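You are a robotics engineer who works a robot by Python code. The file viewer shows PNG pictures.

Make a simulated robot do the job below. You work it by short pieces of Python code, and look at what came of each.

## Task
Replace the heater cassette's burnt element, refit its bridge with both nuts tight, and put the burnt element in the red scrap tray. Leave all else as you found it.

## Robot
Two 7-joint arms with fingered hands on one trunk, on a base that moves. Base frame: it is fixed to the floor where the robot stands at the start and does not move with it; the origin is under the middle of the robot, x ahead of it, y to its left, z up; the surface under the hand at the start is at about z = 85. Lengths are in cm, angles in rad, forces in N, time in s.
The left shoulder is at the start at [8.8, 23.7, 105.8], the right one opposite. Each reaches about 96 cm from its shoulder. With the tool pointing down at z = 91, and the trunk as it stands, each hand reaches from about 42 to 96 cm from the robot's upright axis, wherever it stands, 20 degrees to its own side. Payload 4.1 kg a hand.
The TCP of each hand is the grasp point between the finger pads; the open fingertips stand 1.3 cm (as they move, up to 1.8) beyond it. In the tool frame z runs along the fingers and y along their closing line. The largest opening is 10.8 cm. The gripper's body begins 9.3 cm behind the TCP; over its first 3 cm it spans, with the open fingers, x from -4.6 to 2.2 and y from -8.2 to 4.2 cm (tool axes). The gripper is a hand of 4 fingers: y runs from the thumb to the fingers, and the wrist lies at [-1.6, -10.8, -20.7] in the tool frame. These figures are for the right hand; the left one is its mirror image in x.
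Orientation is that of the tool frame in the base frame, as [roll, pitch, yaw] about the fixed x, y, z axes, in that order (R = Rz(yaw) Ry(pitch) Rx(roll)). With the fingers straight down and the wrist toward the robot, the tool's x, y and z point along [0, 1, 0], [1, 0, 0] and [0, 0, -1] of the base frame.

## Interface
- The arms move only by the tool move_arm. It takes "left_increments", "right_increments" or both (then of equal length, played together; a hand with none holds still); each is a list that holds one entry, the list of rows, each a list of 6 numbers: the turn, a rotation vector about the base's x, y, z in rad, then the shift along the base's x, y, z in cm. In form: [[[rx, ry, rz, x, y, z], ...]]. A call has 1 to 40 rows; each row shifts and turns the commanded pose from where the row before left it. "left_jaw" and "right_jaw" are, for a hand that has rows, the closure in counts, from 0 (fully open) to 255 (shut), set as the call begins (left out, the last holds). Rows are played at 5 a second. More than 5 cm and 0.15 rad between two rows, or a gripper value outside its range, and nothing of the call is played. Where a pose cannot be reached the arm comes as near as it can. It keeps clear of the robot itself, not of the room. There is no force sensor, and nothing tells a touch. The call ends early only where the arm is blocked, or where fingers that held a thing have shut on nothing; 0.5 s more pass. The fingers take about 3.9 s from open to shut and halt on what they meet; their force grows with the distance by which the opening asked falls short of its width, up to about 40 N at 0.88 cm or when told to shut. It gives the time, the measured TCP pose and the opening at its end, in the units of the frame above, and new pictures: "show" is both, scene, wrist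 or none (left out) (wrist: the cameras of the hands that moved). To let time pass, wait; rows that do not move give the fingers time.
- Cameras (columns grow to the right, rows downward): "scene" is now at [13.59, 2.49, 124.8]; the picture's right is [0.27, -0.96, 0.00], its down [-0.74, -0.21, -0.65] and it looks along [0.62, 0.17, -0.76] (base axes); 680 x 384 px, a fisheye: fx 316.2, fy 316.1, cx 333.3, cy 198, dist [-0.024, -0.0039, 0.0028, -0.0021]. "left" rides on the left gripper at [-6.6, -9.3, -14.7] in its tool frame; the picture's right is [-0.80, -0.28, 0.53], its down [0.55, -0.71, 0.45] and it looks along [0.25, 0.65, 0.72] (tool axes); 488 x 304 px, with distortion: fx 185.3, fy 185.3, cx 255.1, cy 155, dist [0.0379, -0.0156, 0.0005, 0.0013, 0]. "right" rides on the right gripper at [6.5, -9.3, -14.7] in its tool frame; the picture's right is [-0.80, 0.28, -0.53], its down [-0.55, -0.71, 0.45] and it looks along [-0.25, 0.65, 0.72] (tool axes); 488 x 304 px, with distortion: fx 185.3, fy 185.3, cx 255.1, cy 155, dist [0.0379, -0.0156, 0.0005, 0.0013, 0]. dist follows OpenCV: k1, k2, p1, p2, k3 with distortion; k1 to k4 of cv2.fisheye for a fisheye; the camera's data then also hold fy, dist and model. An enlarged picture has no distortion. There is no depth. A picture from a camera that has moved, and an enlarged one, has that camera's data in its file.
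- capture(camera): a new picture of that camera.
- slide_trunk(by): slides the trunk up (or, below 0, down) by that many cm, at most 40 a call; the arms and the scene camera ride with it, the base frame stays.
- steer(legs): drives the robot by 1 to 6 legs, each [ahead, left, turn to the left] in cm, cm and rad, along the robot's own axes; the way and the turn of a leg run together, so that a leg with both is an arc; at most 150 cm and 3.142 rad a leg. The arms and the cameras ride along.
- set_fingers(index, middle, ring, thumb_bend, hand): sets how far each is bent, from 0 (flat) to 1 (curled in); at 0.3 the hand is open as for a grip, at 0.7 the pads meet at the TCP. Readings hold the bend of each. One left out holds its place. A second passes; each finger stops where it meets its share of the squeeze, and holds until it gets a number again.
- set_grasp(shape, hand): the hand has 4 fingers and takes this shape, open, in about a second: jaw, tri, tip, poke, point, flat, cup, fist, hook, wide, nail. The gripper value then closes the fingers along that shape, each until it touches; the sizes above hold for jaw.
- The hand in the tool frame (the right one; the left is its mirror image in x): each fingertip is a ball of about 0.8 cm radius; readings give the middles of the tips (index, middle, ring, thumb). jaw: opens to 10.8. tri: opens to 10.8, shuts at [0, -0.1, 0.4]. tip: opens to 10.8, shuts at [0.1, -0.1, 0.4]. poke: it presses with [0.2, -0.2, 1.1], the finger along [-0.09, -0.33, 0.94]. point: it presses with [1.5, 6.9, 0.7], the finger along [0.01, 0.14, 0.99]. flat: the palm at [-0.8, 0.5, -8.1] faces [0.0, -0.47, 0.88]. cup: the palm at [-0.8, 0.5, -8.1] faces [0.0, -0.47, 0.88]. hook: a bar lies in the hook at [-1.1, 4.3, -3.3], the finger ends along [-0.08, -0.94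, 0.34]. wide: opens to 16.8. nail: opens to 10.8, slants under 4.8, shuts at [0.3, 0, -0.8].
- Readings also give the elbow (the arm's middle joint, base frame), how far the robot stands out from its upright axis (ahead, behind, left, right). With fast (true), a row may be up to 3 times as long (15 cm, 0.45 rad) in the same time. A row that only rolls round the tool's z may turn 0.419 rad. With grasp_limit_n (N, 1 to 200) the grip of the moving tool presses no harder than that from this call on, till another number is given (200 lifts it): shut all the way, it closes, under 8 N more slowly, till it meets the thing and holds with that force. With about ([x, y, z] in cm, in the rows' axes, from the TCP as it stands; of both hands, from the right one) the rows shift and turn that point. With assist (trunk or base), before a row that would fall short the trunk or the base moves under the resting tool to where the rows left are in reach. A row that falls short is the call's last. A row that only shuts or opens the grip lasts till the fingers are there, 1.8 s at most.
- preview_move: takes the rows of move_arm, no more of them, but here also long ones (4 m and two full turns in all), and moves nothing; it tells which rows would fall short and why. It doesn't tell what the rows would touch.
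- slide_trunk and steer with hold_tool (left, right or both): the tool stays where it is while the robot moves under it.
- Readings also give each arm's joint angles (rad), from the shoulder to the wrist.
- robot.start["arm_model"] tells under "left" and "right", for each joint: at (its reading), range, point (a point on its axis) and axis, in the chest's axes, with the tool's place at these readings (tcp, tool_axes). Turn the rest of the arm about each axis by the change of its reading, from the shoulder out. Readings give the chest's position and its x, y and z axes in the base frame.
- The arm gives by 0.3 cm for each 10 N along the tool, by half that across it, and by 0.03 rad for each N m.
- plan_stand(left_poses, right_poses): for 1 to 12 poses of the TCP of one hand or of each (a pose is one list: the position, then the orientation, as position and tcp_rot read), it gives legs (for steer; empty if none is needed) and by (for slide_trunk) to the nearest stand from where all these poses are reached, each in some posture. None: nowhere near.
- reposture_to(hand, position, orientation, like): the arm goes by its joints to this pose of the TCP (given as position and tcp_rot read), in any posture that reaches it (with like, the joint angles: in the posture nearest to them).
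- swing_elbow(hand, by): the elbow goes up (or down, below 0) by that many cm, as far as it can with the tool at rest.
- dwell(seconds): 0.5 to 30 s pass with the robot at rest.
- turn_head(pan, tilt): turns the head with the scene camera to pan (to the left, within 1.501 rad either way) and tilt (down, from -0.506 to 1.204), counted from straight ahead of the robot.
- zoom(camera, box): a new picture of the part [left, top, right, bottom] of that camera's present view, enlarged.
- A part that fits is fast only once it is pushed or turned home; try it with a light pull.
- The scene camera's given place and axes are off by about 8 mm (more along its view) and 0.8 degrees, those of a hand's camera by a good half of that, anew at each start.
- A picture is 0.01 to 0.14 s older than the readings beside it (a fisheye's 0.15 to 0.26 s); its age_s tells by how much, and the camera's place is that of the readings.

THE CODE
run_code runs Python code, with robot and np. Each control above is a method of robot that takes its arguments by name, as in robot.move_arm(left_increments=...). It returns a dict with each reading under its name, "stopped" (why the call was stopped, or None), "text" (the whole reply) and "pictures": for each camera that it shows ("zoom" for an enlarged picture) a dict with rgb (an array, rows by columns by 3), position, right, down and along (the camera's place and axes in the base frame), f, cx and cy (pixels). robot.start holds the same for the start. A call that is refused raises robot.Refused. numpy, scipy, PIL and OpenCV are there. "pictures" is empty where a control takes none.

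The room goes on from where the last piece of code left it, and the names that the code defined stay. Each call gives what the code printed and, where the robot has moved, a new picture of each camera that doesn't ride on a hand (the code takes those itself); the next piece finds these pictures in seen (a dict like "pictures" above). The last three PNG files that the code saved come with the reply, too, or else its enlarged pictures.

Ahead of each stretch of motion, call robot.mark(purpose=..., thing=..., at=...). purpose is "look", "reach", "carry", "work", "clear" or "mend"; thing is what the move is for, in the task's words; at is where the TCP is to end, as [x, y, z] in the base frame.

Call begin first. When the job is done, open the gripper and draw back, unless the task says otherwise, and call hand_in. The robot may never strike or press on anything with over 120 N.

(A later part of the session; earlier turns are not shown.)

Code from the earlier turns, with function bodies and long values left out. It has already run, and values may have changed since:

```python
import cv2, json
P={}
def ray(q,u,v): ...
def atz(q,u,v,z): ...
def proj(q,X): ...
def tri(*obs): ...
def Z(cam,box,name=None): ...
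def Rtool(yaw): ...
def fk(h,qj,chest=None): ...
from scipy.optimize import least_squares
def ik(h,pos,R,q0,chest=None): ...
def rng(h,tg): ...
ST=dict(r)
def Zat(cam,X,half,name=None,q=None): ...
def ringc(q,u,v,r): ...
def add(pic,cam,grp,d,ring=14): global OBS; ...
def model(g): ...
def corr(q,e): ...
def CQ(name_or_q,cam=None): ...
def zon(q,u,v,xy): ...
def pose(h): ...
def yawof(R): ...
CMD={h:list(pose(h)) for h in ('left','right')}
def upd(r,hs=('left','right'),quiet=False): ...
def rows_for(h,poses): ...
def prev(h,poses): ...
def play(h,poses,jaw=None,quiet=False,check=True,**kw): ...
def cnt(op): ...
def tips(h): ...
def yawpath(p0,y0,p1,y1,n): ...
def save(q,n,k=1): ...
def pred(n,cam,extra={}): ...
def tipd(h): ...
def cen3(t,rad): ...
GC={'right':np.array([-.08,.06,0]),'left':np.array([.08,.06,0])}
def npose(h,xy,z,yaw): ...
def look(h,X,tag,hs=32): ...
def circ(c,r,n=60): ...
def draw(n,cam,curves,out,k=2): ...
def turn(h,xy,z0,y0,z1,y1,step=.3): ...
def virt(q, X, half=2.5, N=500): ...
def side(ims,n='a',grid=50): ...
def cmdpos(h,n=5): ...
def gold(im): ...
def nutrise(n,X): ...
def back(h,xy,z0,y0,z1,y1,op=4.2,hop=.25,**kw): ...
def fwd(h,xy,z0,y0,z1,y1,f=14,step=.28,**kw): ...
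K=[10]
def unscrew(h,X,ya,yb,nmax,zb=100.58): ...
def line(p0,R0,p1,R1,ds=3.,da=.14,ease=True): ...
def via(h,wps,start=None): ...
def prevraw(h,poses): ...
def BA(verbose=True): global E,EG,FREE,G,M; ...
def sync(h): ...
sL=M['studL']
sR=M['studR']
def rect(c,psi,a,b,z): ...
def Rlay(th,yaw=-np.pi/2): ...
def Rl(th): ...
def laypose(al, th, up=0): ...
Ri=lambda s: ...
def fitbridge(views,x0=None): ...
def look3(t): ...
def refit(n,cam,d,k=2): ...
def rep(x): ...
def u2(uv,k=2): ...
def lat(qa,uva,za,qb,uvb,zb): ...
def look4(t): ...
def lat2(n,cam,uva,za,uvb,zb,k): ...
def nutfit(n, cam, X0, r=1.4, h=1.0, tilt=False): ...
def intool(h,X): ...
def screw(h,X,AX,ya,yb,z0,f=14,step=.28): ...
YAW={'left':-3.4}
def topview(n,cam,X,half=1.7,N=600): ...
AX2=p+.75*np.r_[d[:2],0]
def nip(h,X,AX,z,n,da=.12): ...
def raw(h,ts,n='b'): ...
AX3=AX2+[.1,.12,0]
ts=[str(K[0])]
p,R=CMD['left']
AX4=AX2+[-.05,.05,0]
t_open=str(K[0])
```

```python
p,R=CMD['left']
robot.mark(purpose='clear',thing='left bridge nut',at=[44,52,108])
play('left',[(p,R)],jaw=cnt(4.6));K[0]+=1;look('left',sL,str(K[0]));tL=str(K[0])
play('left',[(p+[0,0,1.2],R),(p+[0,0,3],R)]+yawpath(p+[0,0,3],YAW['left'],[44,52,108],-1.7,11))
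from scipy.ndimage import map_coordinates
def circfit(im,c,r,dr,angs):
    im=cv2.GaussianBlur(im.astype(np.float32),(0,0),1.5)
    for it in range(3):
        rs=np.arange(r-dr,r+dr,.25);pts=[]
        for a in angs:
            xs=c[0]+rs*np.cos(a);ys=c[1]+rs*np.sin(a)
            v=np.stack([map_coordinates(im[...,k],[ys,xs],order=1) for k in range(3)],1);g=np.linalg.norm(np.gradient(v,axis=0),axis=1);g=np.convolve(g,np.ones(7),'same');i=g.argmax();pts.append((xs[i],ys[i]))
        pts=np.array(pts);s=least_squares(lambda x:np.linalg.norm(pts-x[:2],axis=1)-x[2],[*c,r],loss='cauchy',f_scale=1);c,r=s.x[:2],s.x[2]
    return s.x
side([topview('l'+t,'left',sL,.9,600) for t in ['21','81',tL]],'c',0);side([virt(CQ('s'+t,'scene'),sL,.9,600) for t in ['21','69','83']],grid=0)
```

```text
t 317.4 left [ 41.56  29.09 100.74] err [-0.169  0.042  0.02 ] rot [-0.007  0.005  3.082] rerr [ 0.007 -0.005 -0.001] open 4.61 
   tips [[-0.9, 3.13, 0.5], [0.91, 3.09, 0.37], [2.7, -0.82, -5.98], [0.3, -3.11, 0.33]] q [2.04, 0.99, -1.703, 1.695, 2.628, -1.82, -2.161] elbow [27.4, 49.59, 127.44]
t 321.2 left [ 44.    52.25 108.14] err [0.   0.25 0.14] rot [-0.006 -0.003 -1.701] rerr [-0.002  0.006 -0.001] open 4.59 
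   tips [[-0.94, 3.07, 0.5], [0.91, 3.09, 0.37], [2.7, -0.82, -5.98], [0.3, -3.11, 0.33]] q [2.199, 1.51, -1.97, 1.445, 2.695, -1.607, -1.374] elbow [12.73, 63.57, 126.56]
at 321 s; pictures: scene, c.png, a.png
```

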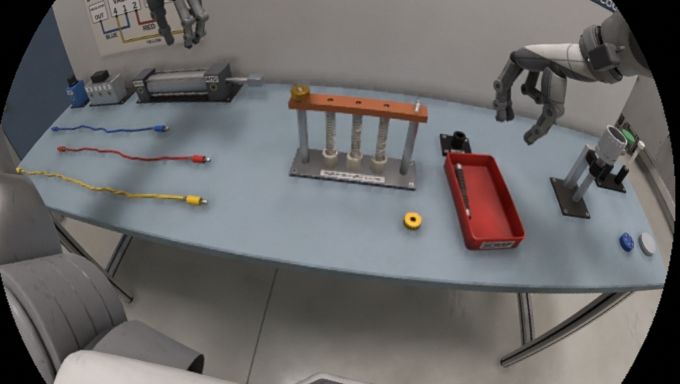

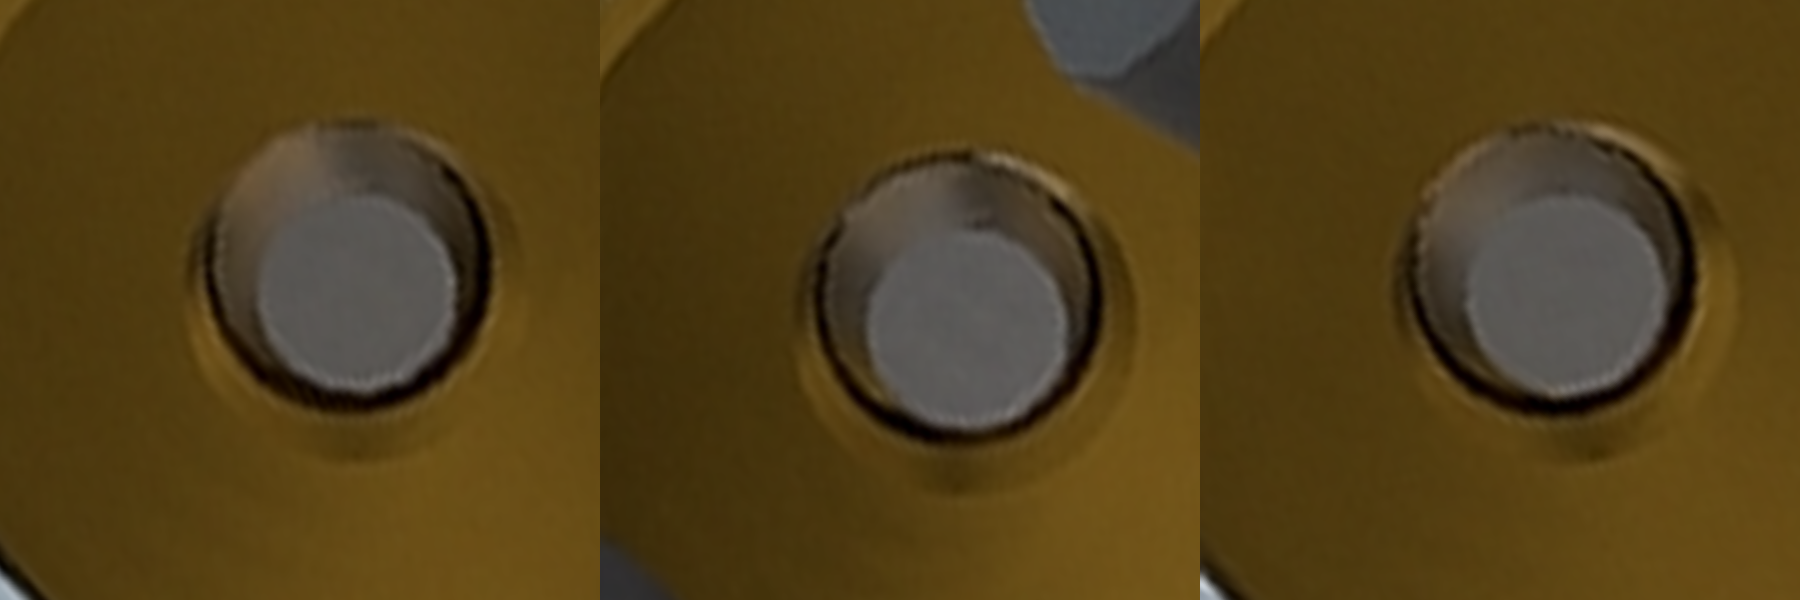

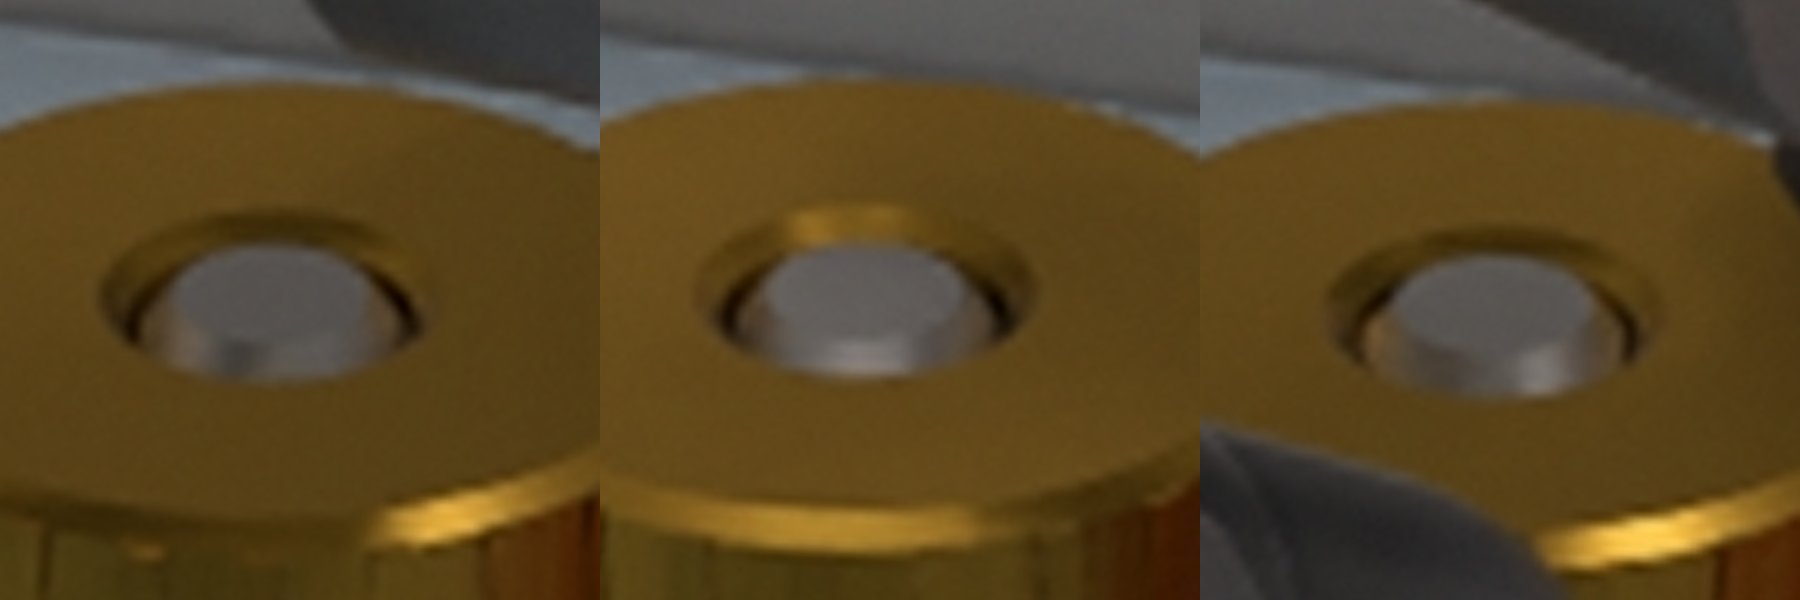

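```python
NR=np.array([33.4,9,86.7]);Zat('right',NR,24,'r91');X,e=nutfit('r91','right',NR);print(X,e)
Zat('scene',NR,24,'s91');X2,e=nutfit('s91','scene',NR);print(X2,e)
X3,e=tri((CQ('r91','right'),*proj(CQ('r91','right'),X)[0]),(CQ('s91','scene'),*proj(CQ('s91','scene'),X2)[0]));print(X3,e)
assert np.linalg.norm(X3-NR)<.8
NR=X3;sync('right');GC['right']=np.array([-.06,0,0])
g=npose('right',NR,max(NR[2]-.35,86.25),0)
robot.mark(purpose='reach',thing='right bridge nut',at=[float(x) for x in g[0]])
play('right',via('right',[([38.3,-.5,103],Rtool(.55)),([34,7.5,96],Rtool(.15)),(g[0]+[0,0,3],g[1]),(g[0],g[1],.8)]),jaw=cnt(4.3))
look('right',NR,'92');K[0]=92
X,e=nutfit('r92','right',NR);print(X,e,intool('right',X));draw('r92','right',[circ(X,1.35)],'b')
```

```text
[33.352  9.062 86.044] 1.316403784426663
[32.976  9.006 86.999] 0.8980102510481114
[33.285  8.918 86.564] [0.044 0.044]
sync right [ 0.14  -0.182 -0.025]
t 324.1 right [33.33  9.05 86.42] err [0.045 0.072 0.17 ] rot [-0.001 -0.007 -0.008] rerr [-0.001 -0.007 -0.008] open 4.26 
   tips [[0.98, 2.85, 0.39], [-0.99, 2.94, 0.4], [-2.63, -0.7, -5.95], [-0.19, -2.97, 0.28]] q [2.297, 0.553, -1.953, 2.255, -1.888, 1.047, -0.876] elbow [27.98, -12.35, 133.36]
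[33.05   8.875 86.646] 0.8599651368369854 [-0.177 -0.277 -0.227]
at 324 s; pictures: scene, b.png
```

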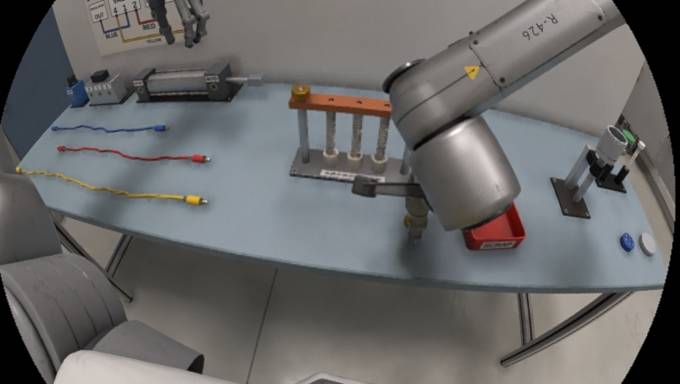

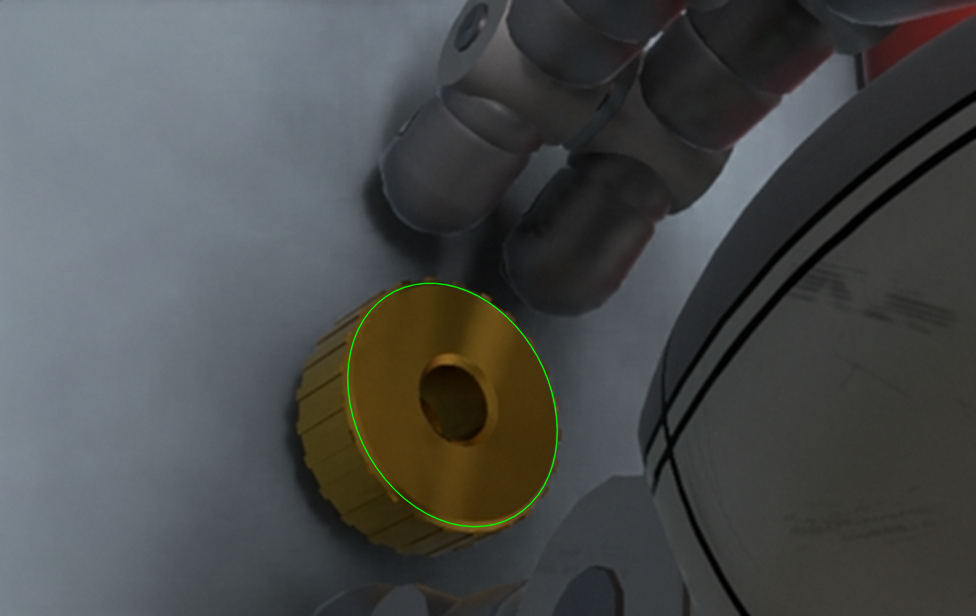

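```python
p,R=CMD['right'];p=p+[-.17,-.06,-.13]
play('right',[(p,R)]*6,jaw=255,grasp_limit_n=14);look('right',NR,'93');K[0]=93
side([P['r8']['rgb'],P['r16']['rgb'],P['r93']['rgb']],'c',0);print(cen3(ST['right_fingertips'],0))
X,e=nutfit('r93','right',NR);print(X,e,intool('right',X))
```

```text
t 325.8 right [33.16  9.04 86.39] err [0.045 0.122 0.27 ] rot [-0.    -0.007 -0.008] rerr [-0.    -0.007 -0.008] open 1.85 
   tips [[0.98, 1.39, 0.48], [-0.92, 1.48, 0.42], [-2.69, -0.68, -6.37], [-0.22, -2.07, 0.24]] q [2.297, 0.552, -1.95, 2.258, -1.89, 1.051, -0.871] elbow [27.45, -12.15, 133.37]
[-0.047 -0.192  1.886]
[32.705  8.966 86.766] 1.6214589303888285 [-0.078 -0.452 -0.379]
at 326 s; pictures: scene, c.png
```

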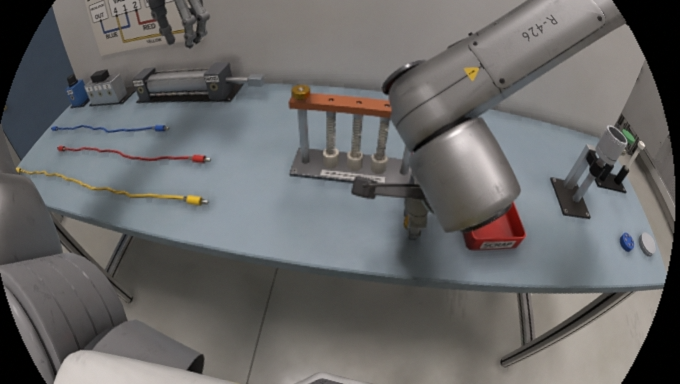

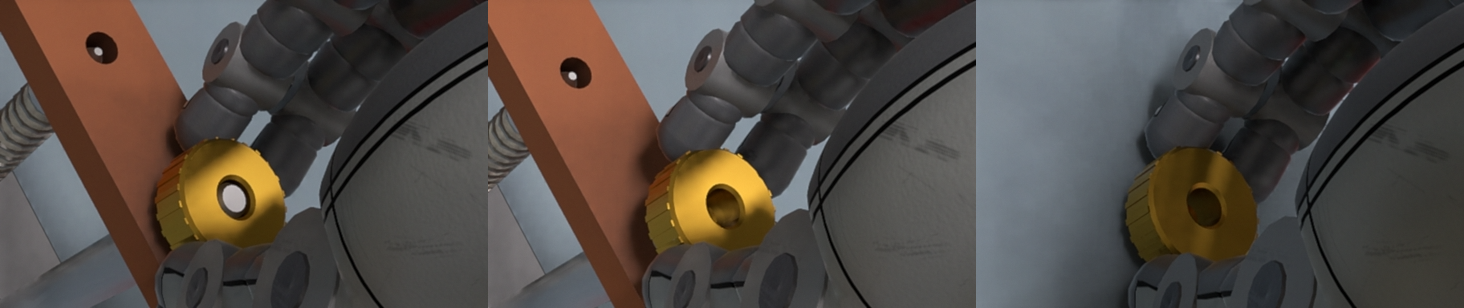

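```python
sync('right');p,R=CMD['right'];GC['right']=np.array([-.06,-.12,0])
g=npose('right',sR,102.65,.7)
robot.mark(purpose='carry',thing='right bridge nut',at=[float(sR[0]),float(sR[1]),101.1])
pp=via('right',[(p+[0,0,2.4],R,.8),([34,9,97],Rtool(.1)),([37.5,10.2,103],Rtool(.35)),(g[0]+[-1.5,-.3,1],Rtool(.62)),(g[0],g[1],.6)])
play('right',pp)
look('right',sR+[0,0,1],'94');K[0]=94
save(P['s94'],'a',2);save(P['r94'],'c',2);save(Zat('left',sR,24,'l94'),'b',2)
```

```text
sync right [-0.001  0.024 -0.043]
t 329.4 right [ 43.82  11.71 102.61] err [ 0.15  -0.041 -0.04 ] rot [ 0.004 -0.006  0.695] rerr [ 0.007 -0.002 -0.005] open 1.84 
   tips [[0.97, 1.4, 0.44], [-0.94, 1.33, 0.38], [-2.85, -0.31, -6.99], [-0.22, -2.07, 0.24]] q [2.176, 0.946, -1.766, 1.834, -1.323, 0.782, -2.499] elbow [25.86, -27.4, 131.49]
at 329 s; pictures: scene, a.png, c.png, b.png
```

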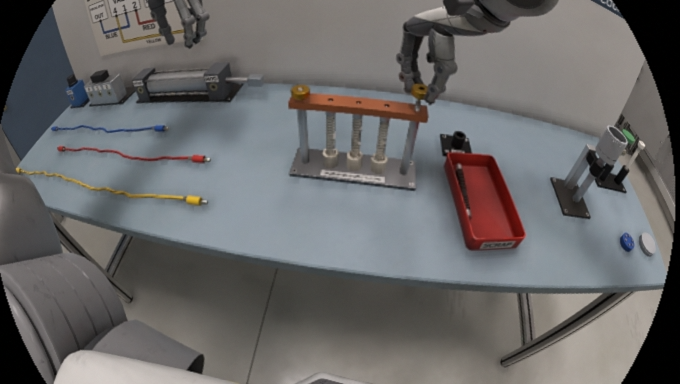

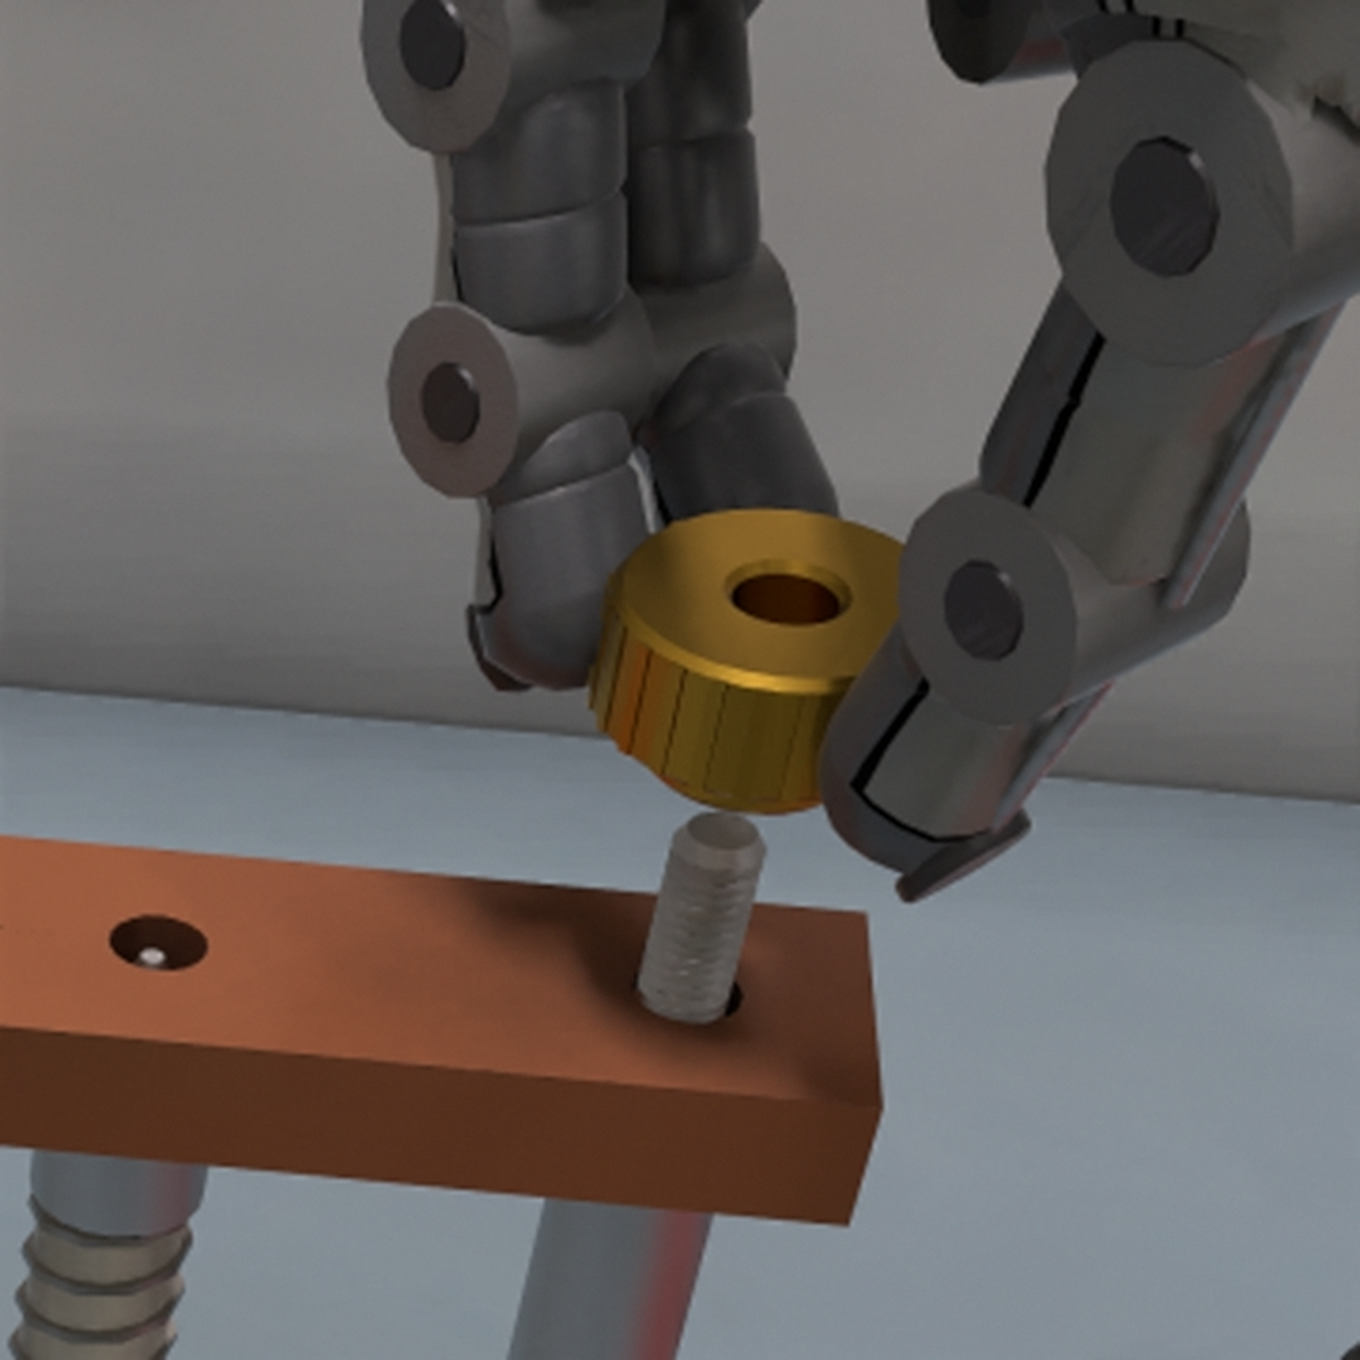

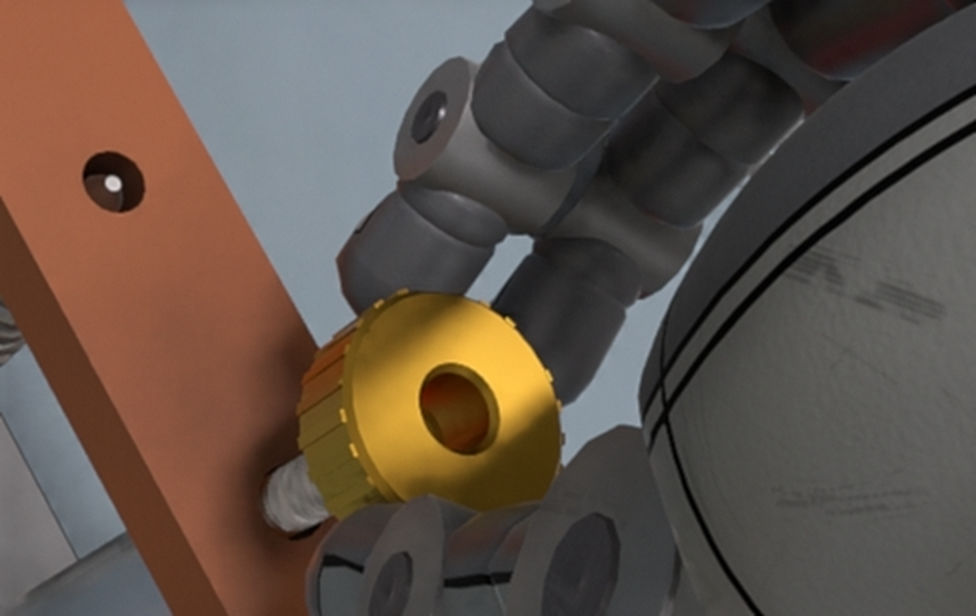

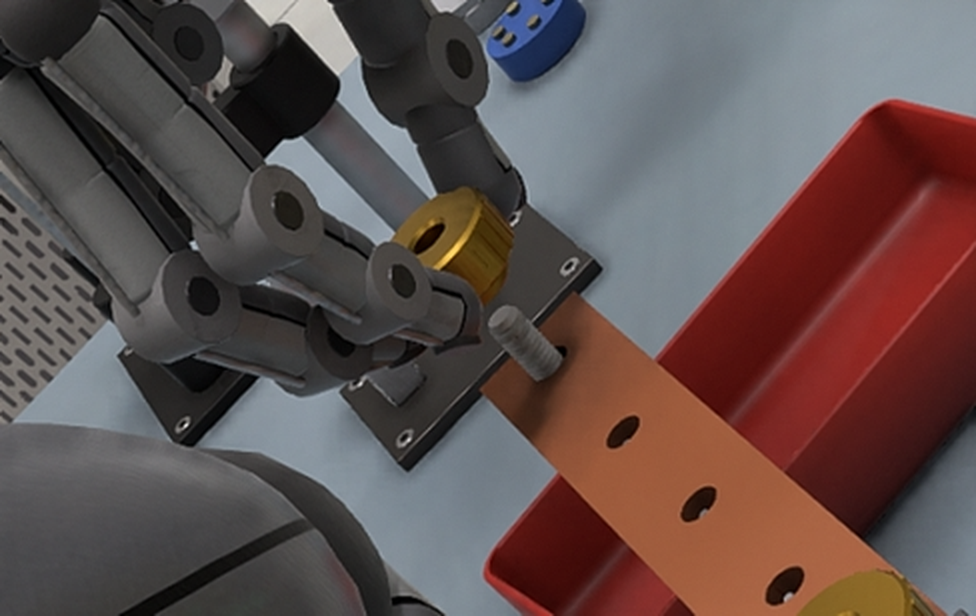

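```python
a=[lat2('s94','scene',(723,832),100.93,(788,593),103.0,2),lat2('l94','left',(503,319),100.93,(428,235.5),103.0,2),lat2('r94','right',(293,501),99.46,(459,408),103.0,2)]
print(np.linalg.lstsq([x[0] for x in a],[x[1] for x in a],rcond=None)[0])
side([virt(CQ('s94','scene'),sR+[0,0,1],2.5,700),virt(CQ('l94','left'),sR+[0,0,1],2.5,700)],grid=70)
```

```text
s94 [0.05  0.999] -0.037 0.231
l94 [0.996 0.088] -0.062 0.524
r94 [-0.07   0.998] 0.002 0.157
[-0.062 -0.018]
at 329 s; pictures: a.png
```

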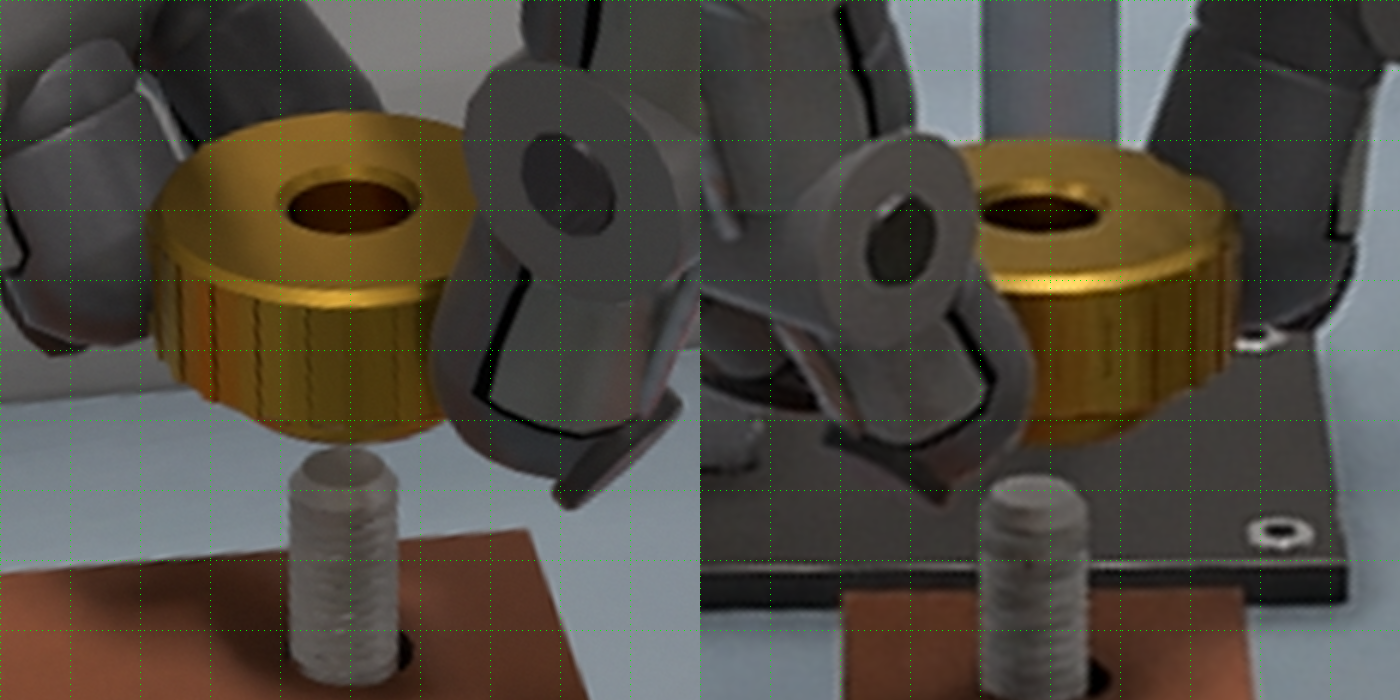

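```python
p,R=CMD['right'];c=np.array([.04,.02,0])
play('right',via('right',[(p+c+[0,0,-.3],R),(p+c+[0,0,-1.68],R,.25)]))
look('right',sR,'95');Zat('left',sR,24,'l95');K[0]=95;print(nutrise('s95',sR))
side([virt(CQ(n,'scene'),sR) for n in ('s13','s95')]+[virt(CQ('l95','left'),sR)]);side([P['r94']['rgb'],P['r95']['rgb']],'b',0)
```

```text
t 331.3 right [ 43.77  11.78 101.05] err [0.06  0.009 0.08 ] rot [ 0.004 -0.006  0.693] rerr [ 0.007 -0.002 -0.007] open 1.84 
   tips [[0.97, 1.4, 0.44], [-1.07, 1.59, 0.35], [-2.85, -0.31, -6.99], [-0.22, -2.07, 0.24]] q [2.162, 0.937, -1.777, 1.852, -1.363, 0.757, -2.461] elbow [26.33, -27.11, 130.6]
0.62
at 331 s; pictures: scene, a.png, b.png
```

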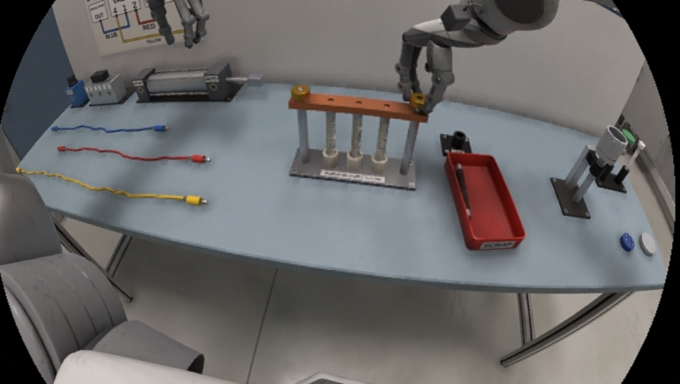

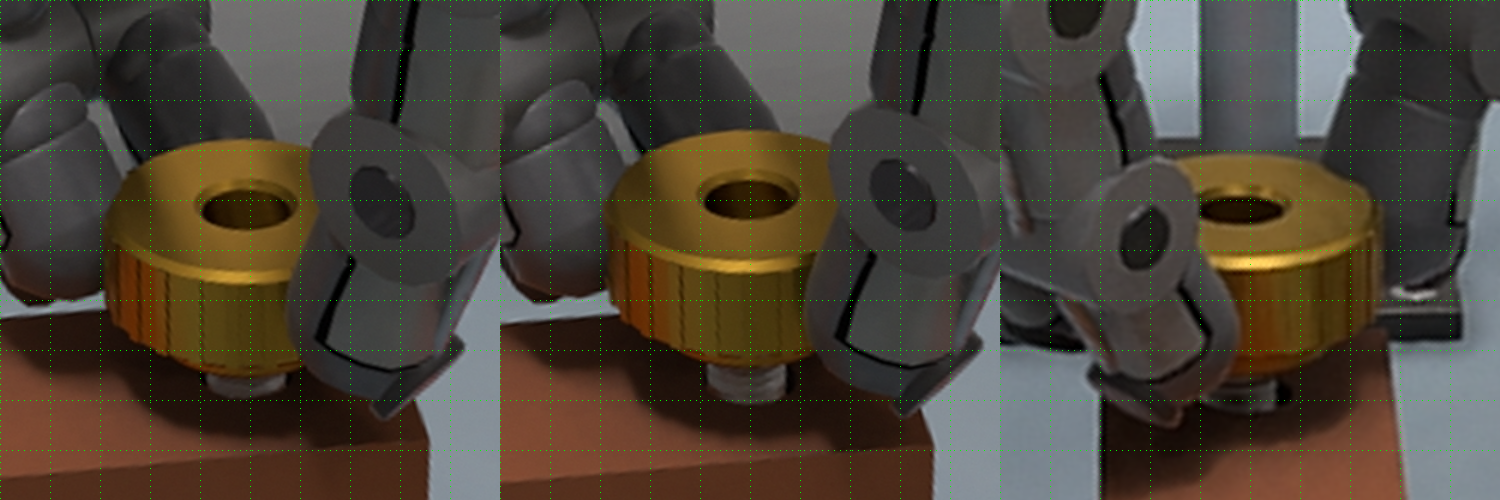

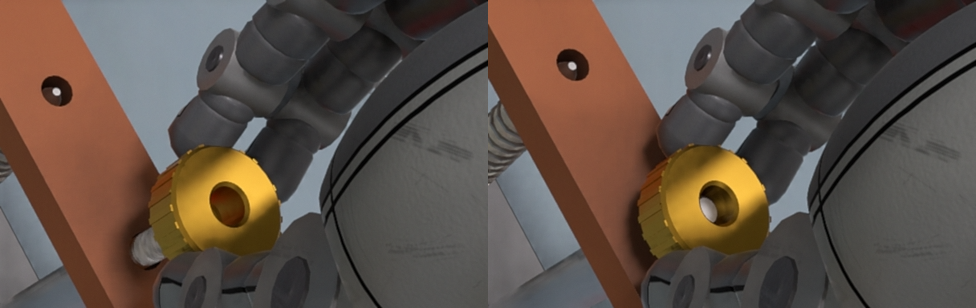

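```python
p,R=CMD['right'];AXR=sR+[.02,0,0];GC['right']=np.array([-.06,-.08,0])
robot.mark(purpose='work',thing='right bridge nut',at=[float(sR[0]),float(sR[1]),100.7])
play('right',[(p+[0,0,-.17],R)]+turn('right',AXR,p[2]-.15,.7,p[2]-.22,-4.5,.25));YAW['right']=-4.5
look('right',sR,'96');Zat('left',sR,24,'l96');K[0]=96;print(nutrise('s96',sR),cen3(ST['right_fingertips'],0))
side([virt(CQ(n,'scene'),sR) for n in ('s12','s96')]+[virt(CQ('l96','left'),sR)]);side([P['r95']['rgb'],P['r96']['rgb']],'b',0)
```

```text
t 336.4 right [ 43.74  11.77 100.85] err [0.179 0.076 0.1  ] rot [ 0.004 -0.008  1.782] rerr [ 0.007  0.006 -0.001] open 1.87 
   tips [[1.02, 1.51, 0.44], [-0.92, 1.51, 0.4], [-2.85, -0.31, -6.99], [-0.05, -1.96, 0.34]] q [2.251, 0.831, -2.232, 1.705, -0.016, 0.805, 1.672] elbow [26.7, -23.28, 132.67]
0.4 [ 0.05  -0.091  1.872]
at 336 s; pictures: scene, a.png, b.png
```

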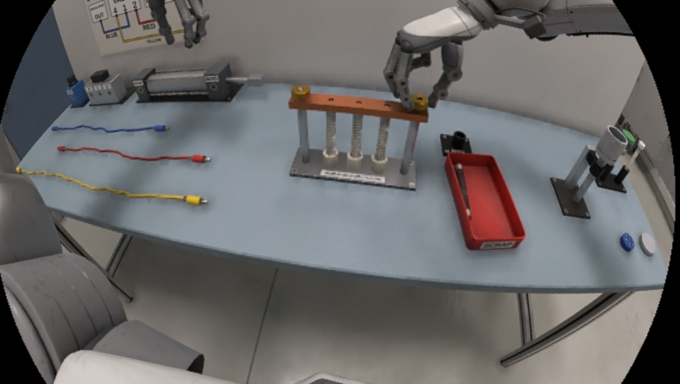

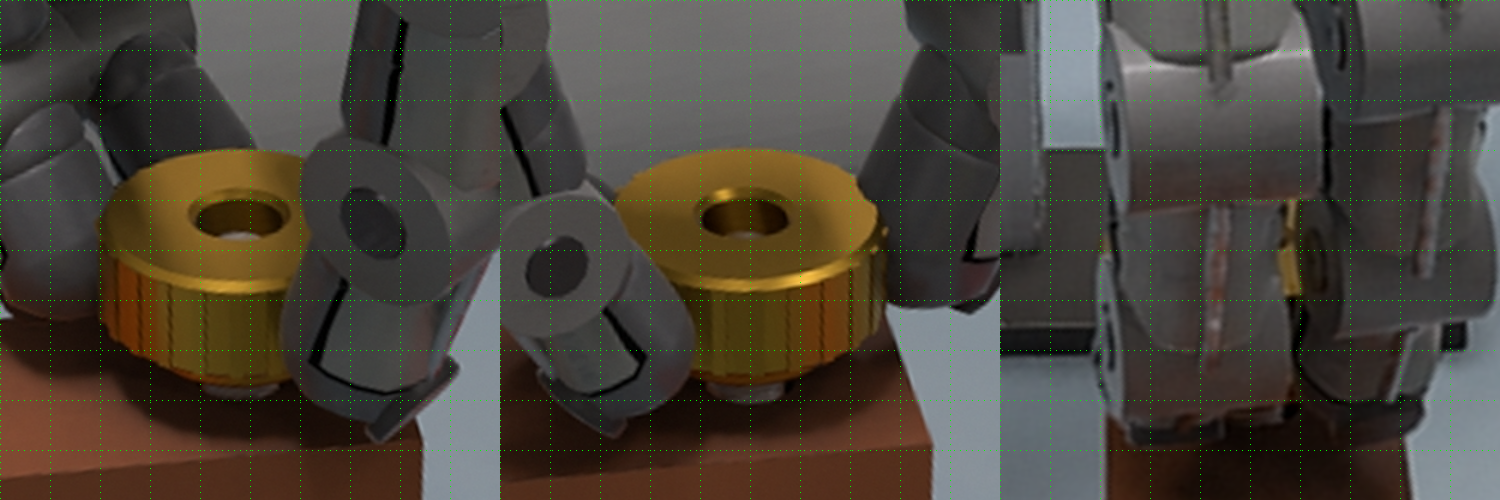

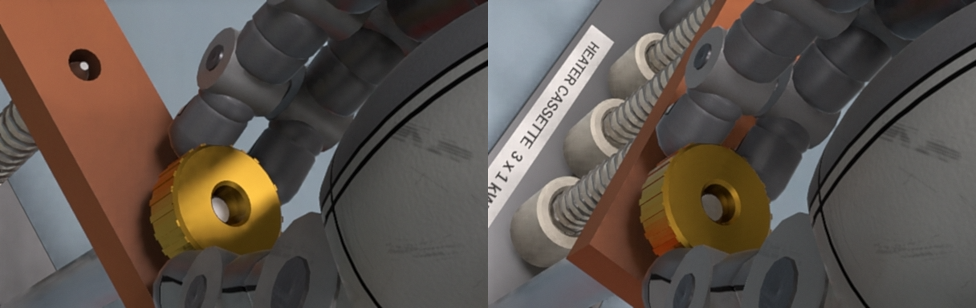

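```python
ts=[];GC['right']=np.array([-.04,-.03,0])
for rs in (.415,.31,.21):
    ts+=screw('right',sR,AXR,.7,-4.5,100.56+rs)
    if abs(nutrise('s'+ts[-1],sR)-(rs-.12))>.06:break
side([virt(CQ('s'+n,'scene'),sR,1.6,600) for n in ['6','9',ts[-1]]],grid=0);side([P['r'+n]['rgb'] for n in ['9']+ts[-2:]],'b',0)
```

```text
98 347.0 rise 0.389 0.284 err [0.219 0.051 0.118] [ 0.008  0.004 -0.005] [ 0.226 -0.035  1.89 ] [[1.04, 1.67, 0.37], [-0.89, 1.49, 0.43], [-2.67, -0.42, -7.14], [-0.08, -1.9, 0.32]]
100 357.2 rise 0.306 0.191 err [0.149 0.001 0.073] [ 0.004  0.009 -0.007] [ 0.017 -0.024  1.921] [[1.01, 1.62, 0.56], [-1.04, 1.58, 0.36], [-2.7, -0.46, -7.07], [-0.12, -1.94, 0.26]]
102 368.2 rise 0.181 0.075 err [ 0.149  0.131 -0.177] [ 0.011  0.007 -0.007] [-0.062 -0.102  1.898] [[1.11, 1.39, 0.41], [-0.88, 1.61, 0.41], [-2.73, -0.58, -7.04], [-0.06, -2.0, 0.25]]
at 368 s; pictures: scene, a.png, b.png
```

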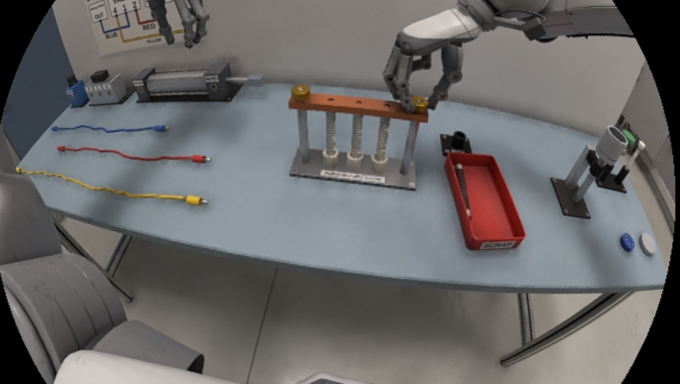

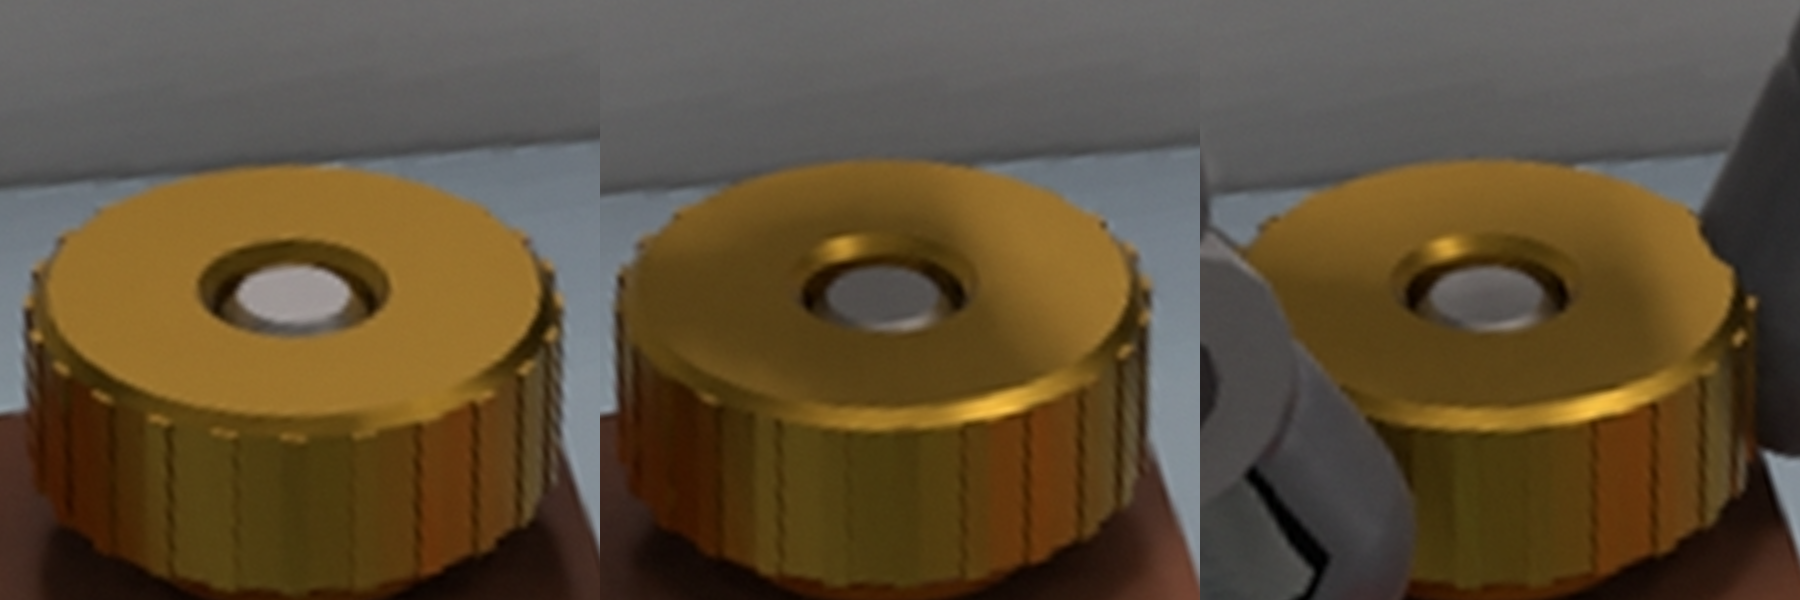

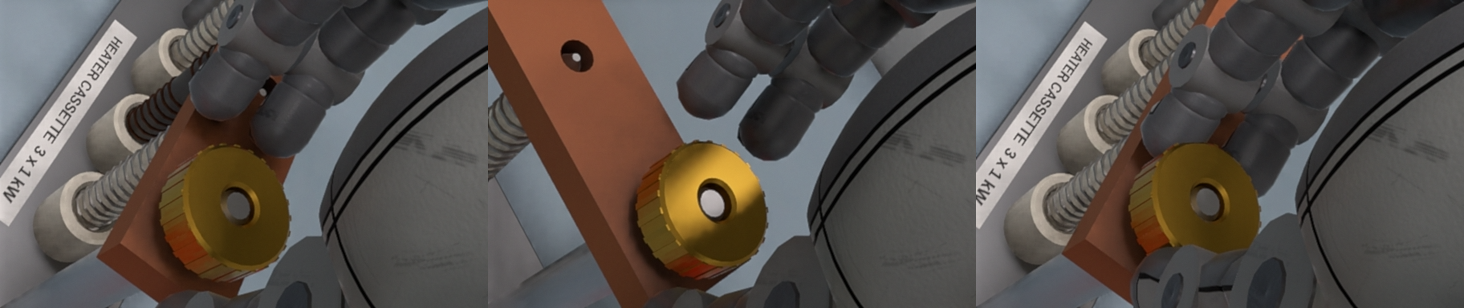

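```python
AXR=sR+[.05,.02,0]
ts=screw('right',sR,AXR,.75,-2.5,100.76,f=18,step=.24)
side([virt(CQ('s'+n,'scene'),sR,2,600) for n in ts],grid=0);side([P['r'+n]['rgb'] for n in ['4']+ts],'b',0);print(pose('right')[0])
```

```text
104 377.8 rise 0.086 0.017 err [-0.037  0.072  0.095] [-0.009  0.012  0.001] [-0.136 -0.11   1.9  ] [[1.03, 1.39, 0.42], [-0.9, 1.63, 0.46], [-2.78, -0.42, -7.11], [-0.09, -2.01, 0.3]]
[ 43.63  11.67 100.79]
at 378 s; pictures: scene, a.png, b.png
```

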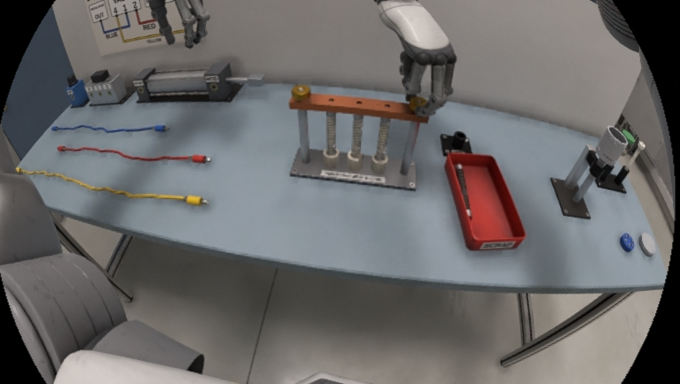

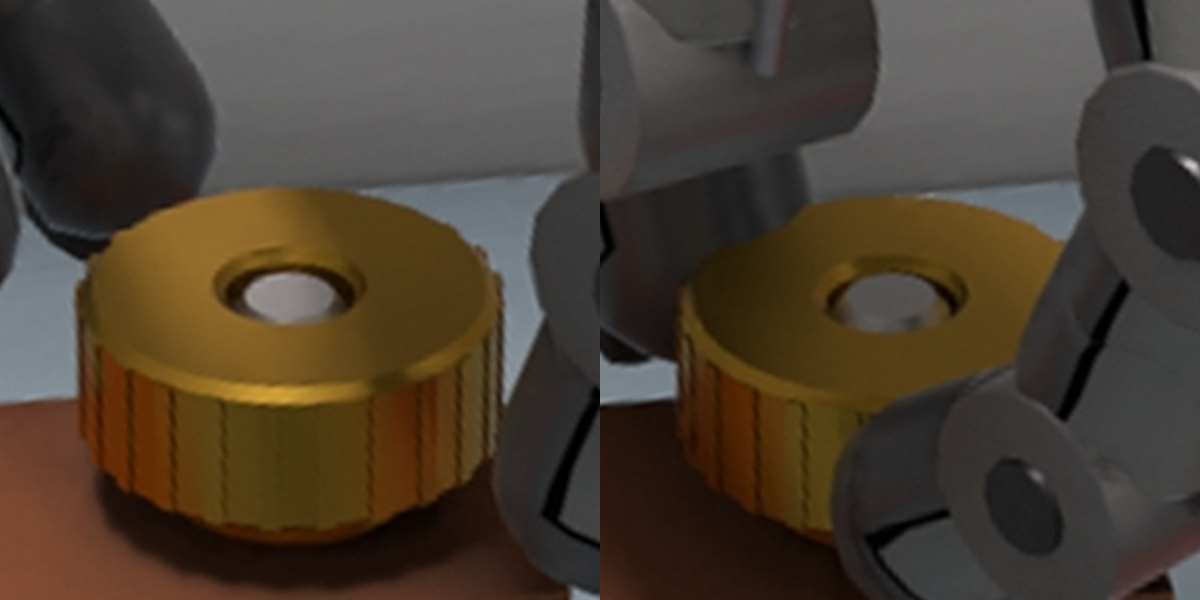

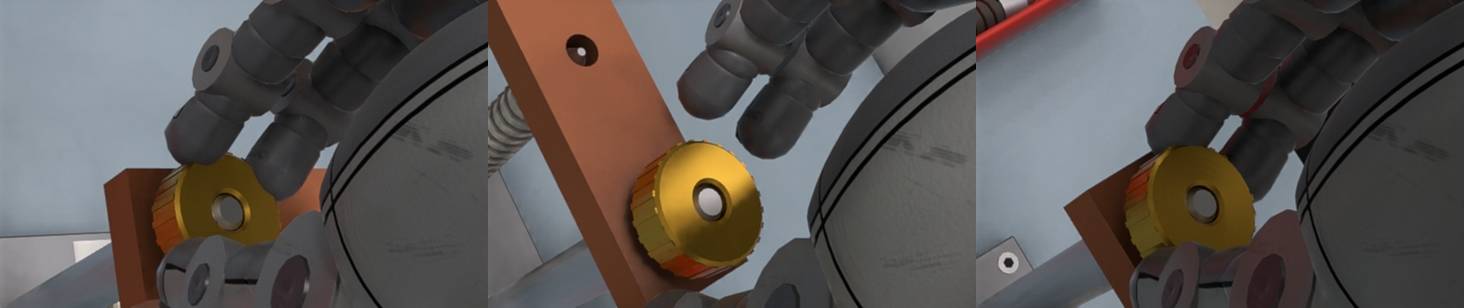

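```python
t0=str(K[0])
play('right',[tuple(CMD['right'])]+turn('right',AXR,100.68,-2.5,100.64,-3.4,.15),jaw=255,grasp_limit_n=30);YAW['right']=-3.4
K[0]+=1;look('right',sR,str(K[0]));t1=str(K[0])
side([topview('r'+t,'right',sR,1.8,600) for t in ['4',t0,t1]],'c',0);raw('right',['4',t0,t1]);print(cen3(ST['right_fingertips'],0))
```

```text
t 379.9 right [ 43.63  11.66 100.75] err [0.003 0.043 0.11 ] rot [ 0.003 -0.011  2.879] rerr [-0.     0.011 -0.004] open 1.45 
   tips [[0.56, 1.69, 0.52], [-0.83, 1.46, 0.37], [-2.78, -0.42, -7.11], [-0.14, -1.97, 0.31]] q [2.15, 0.545, -2.175, 1.246, -0.136, 1.6, 0.864] elbow [31.41, -13.84, 128.2]
[ 0.147 -0.128  1.864]
at 380 s; pictures: scene, c.png, b.png
```

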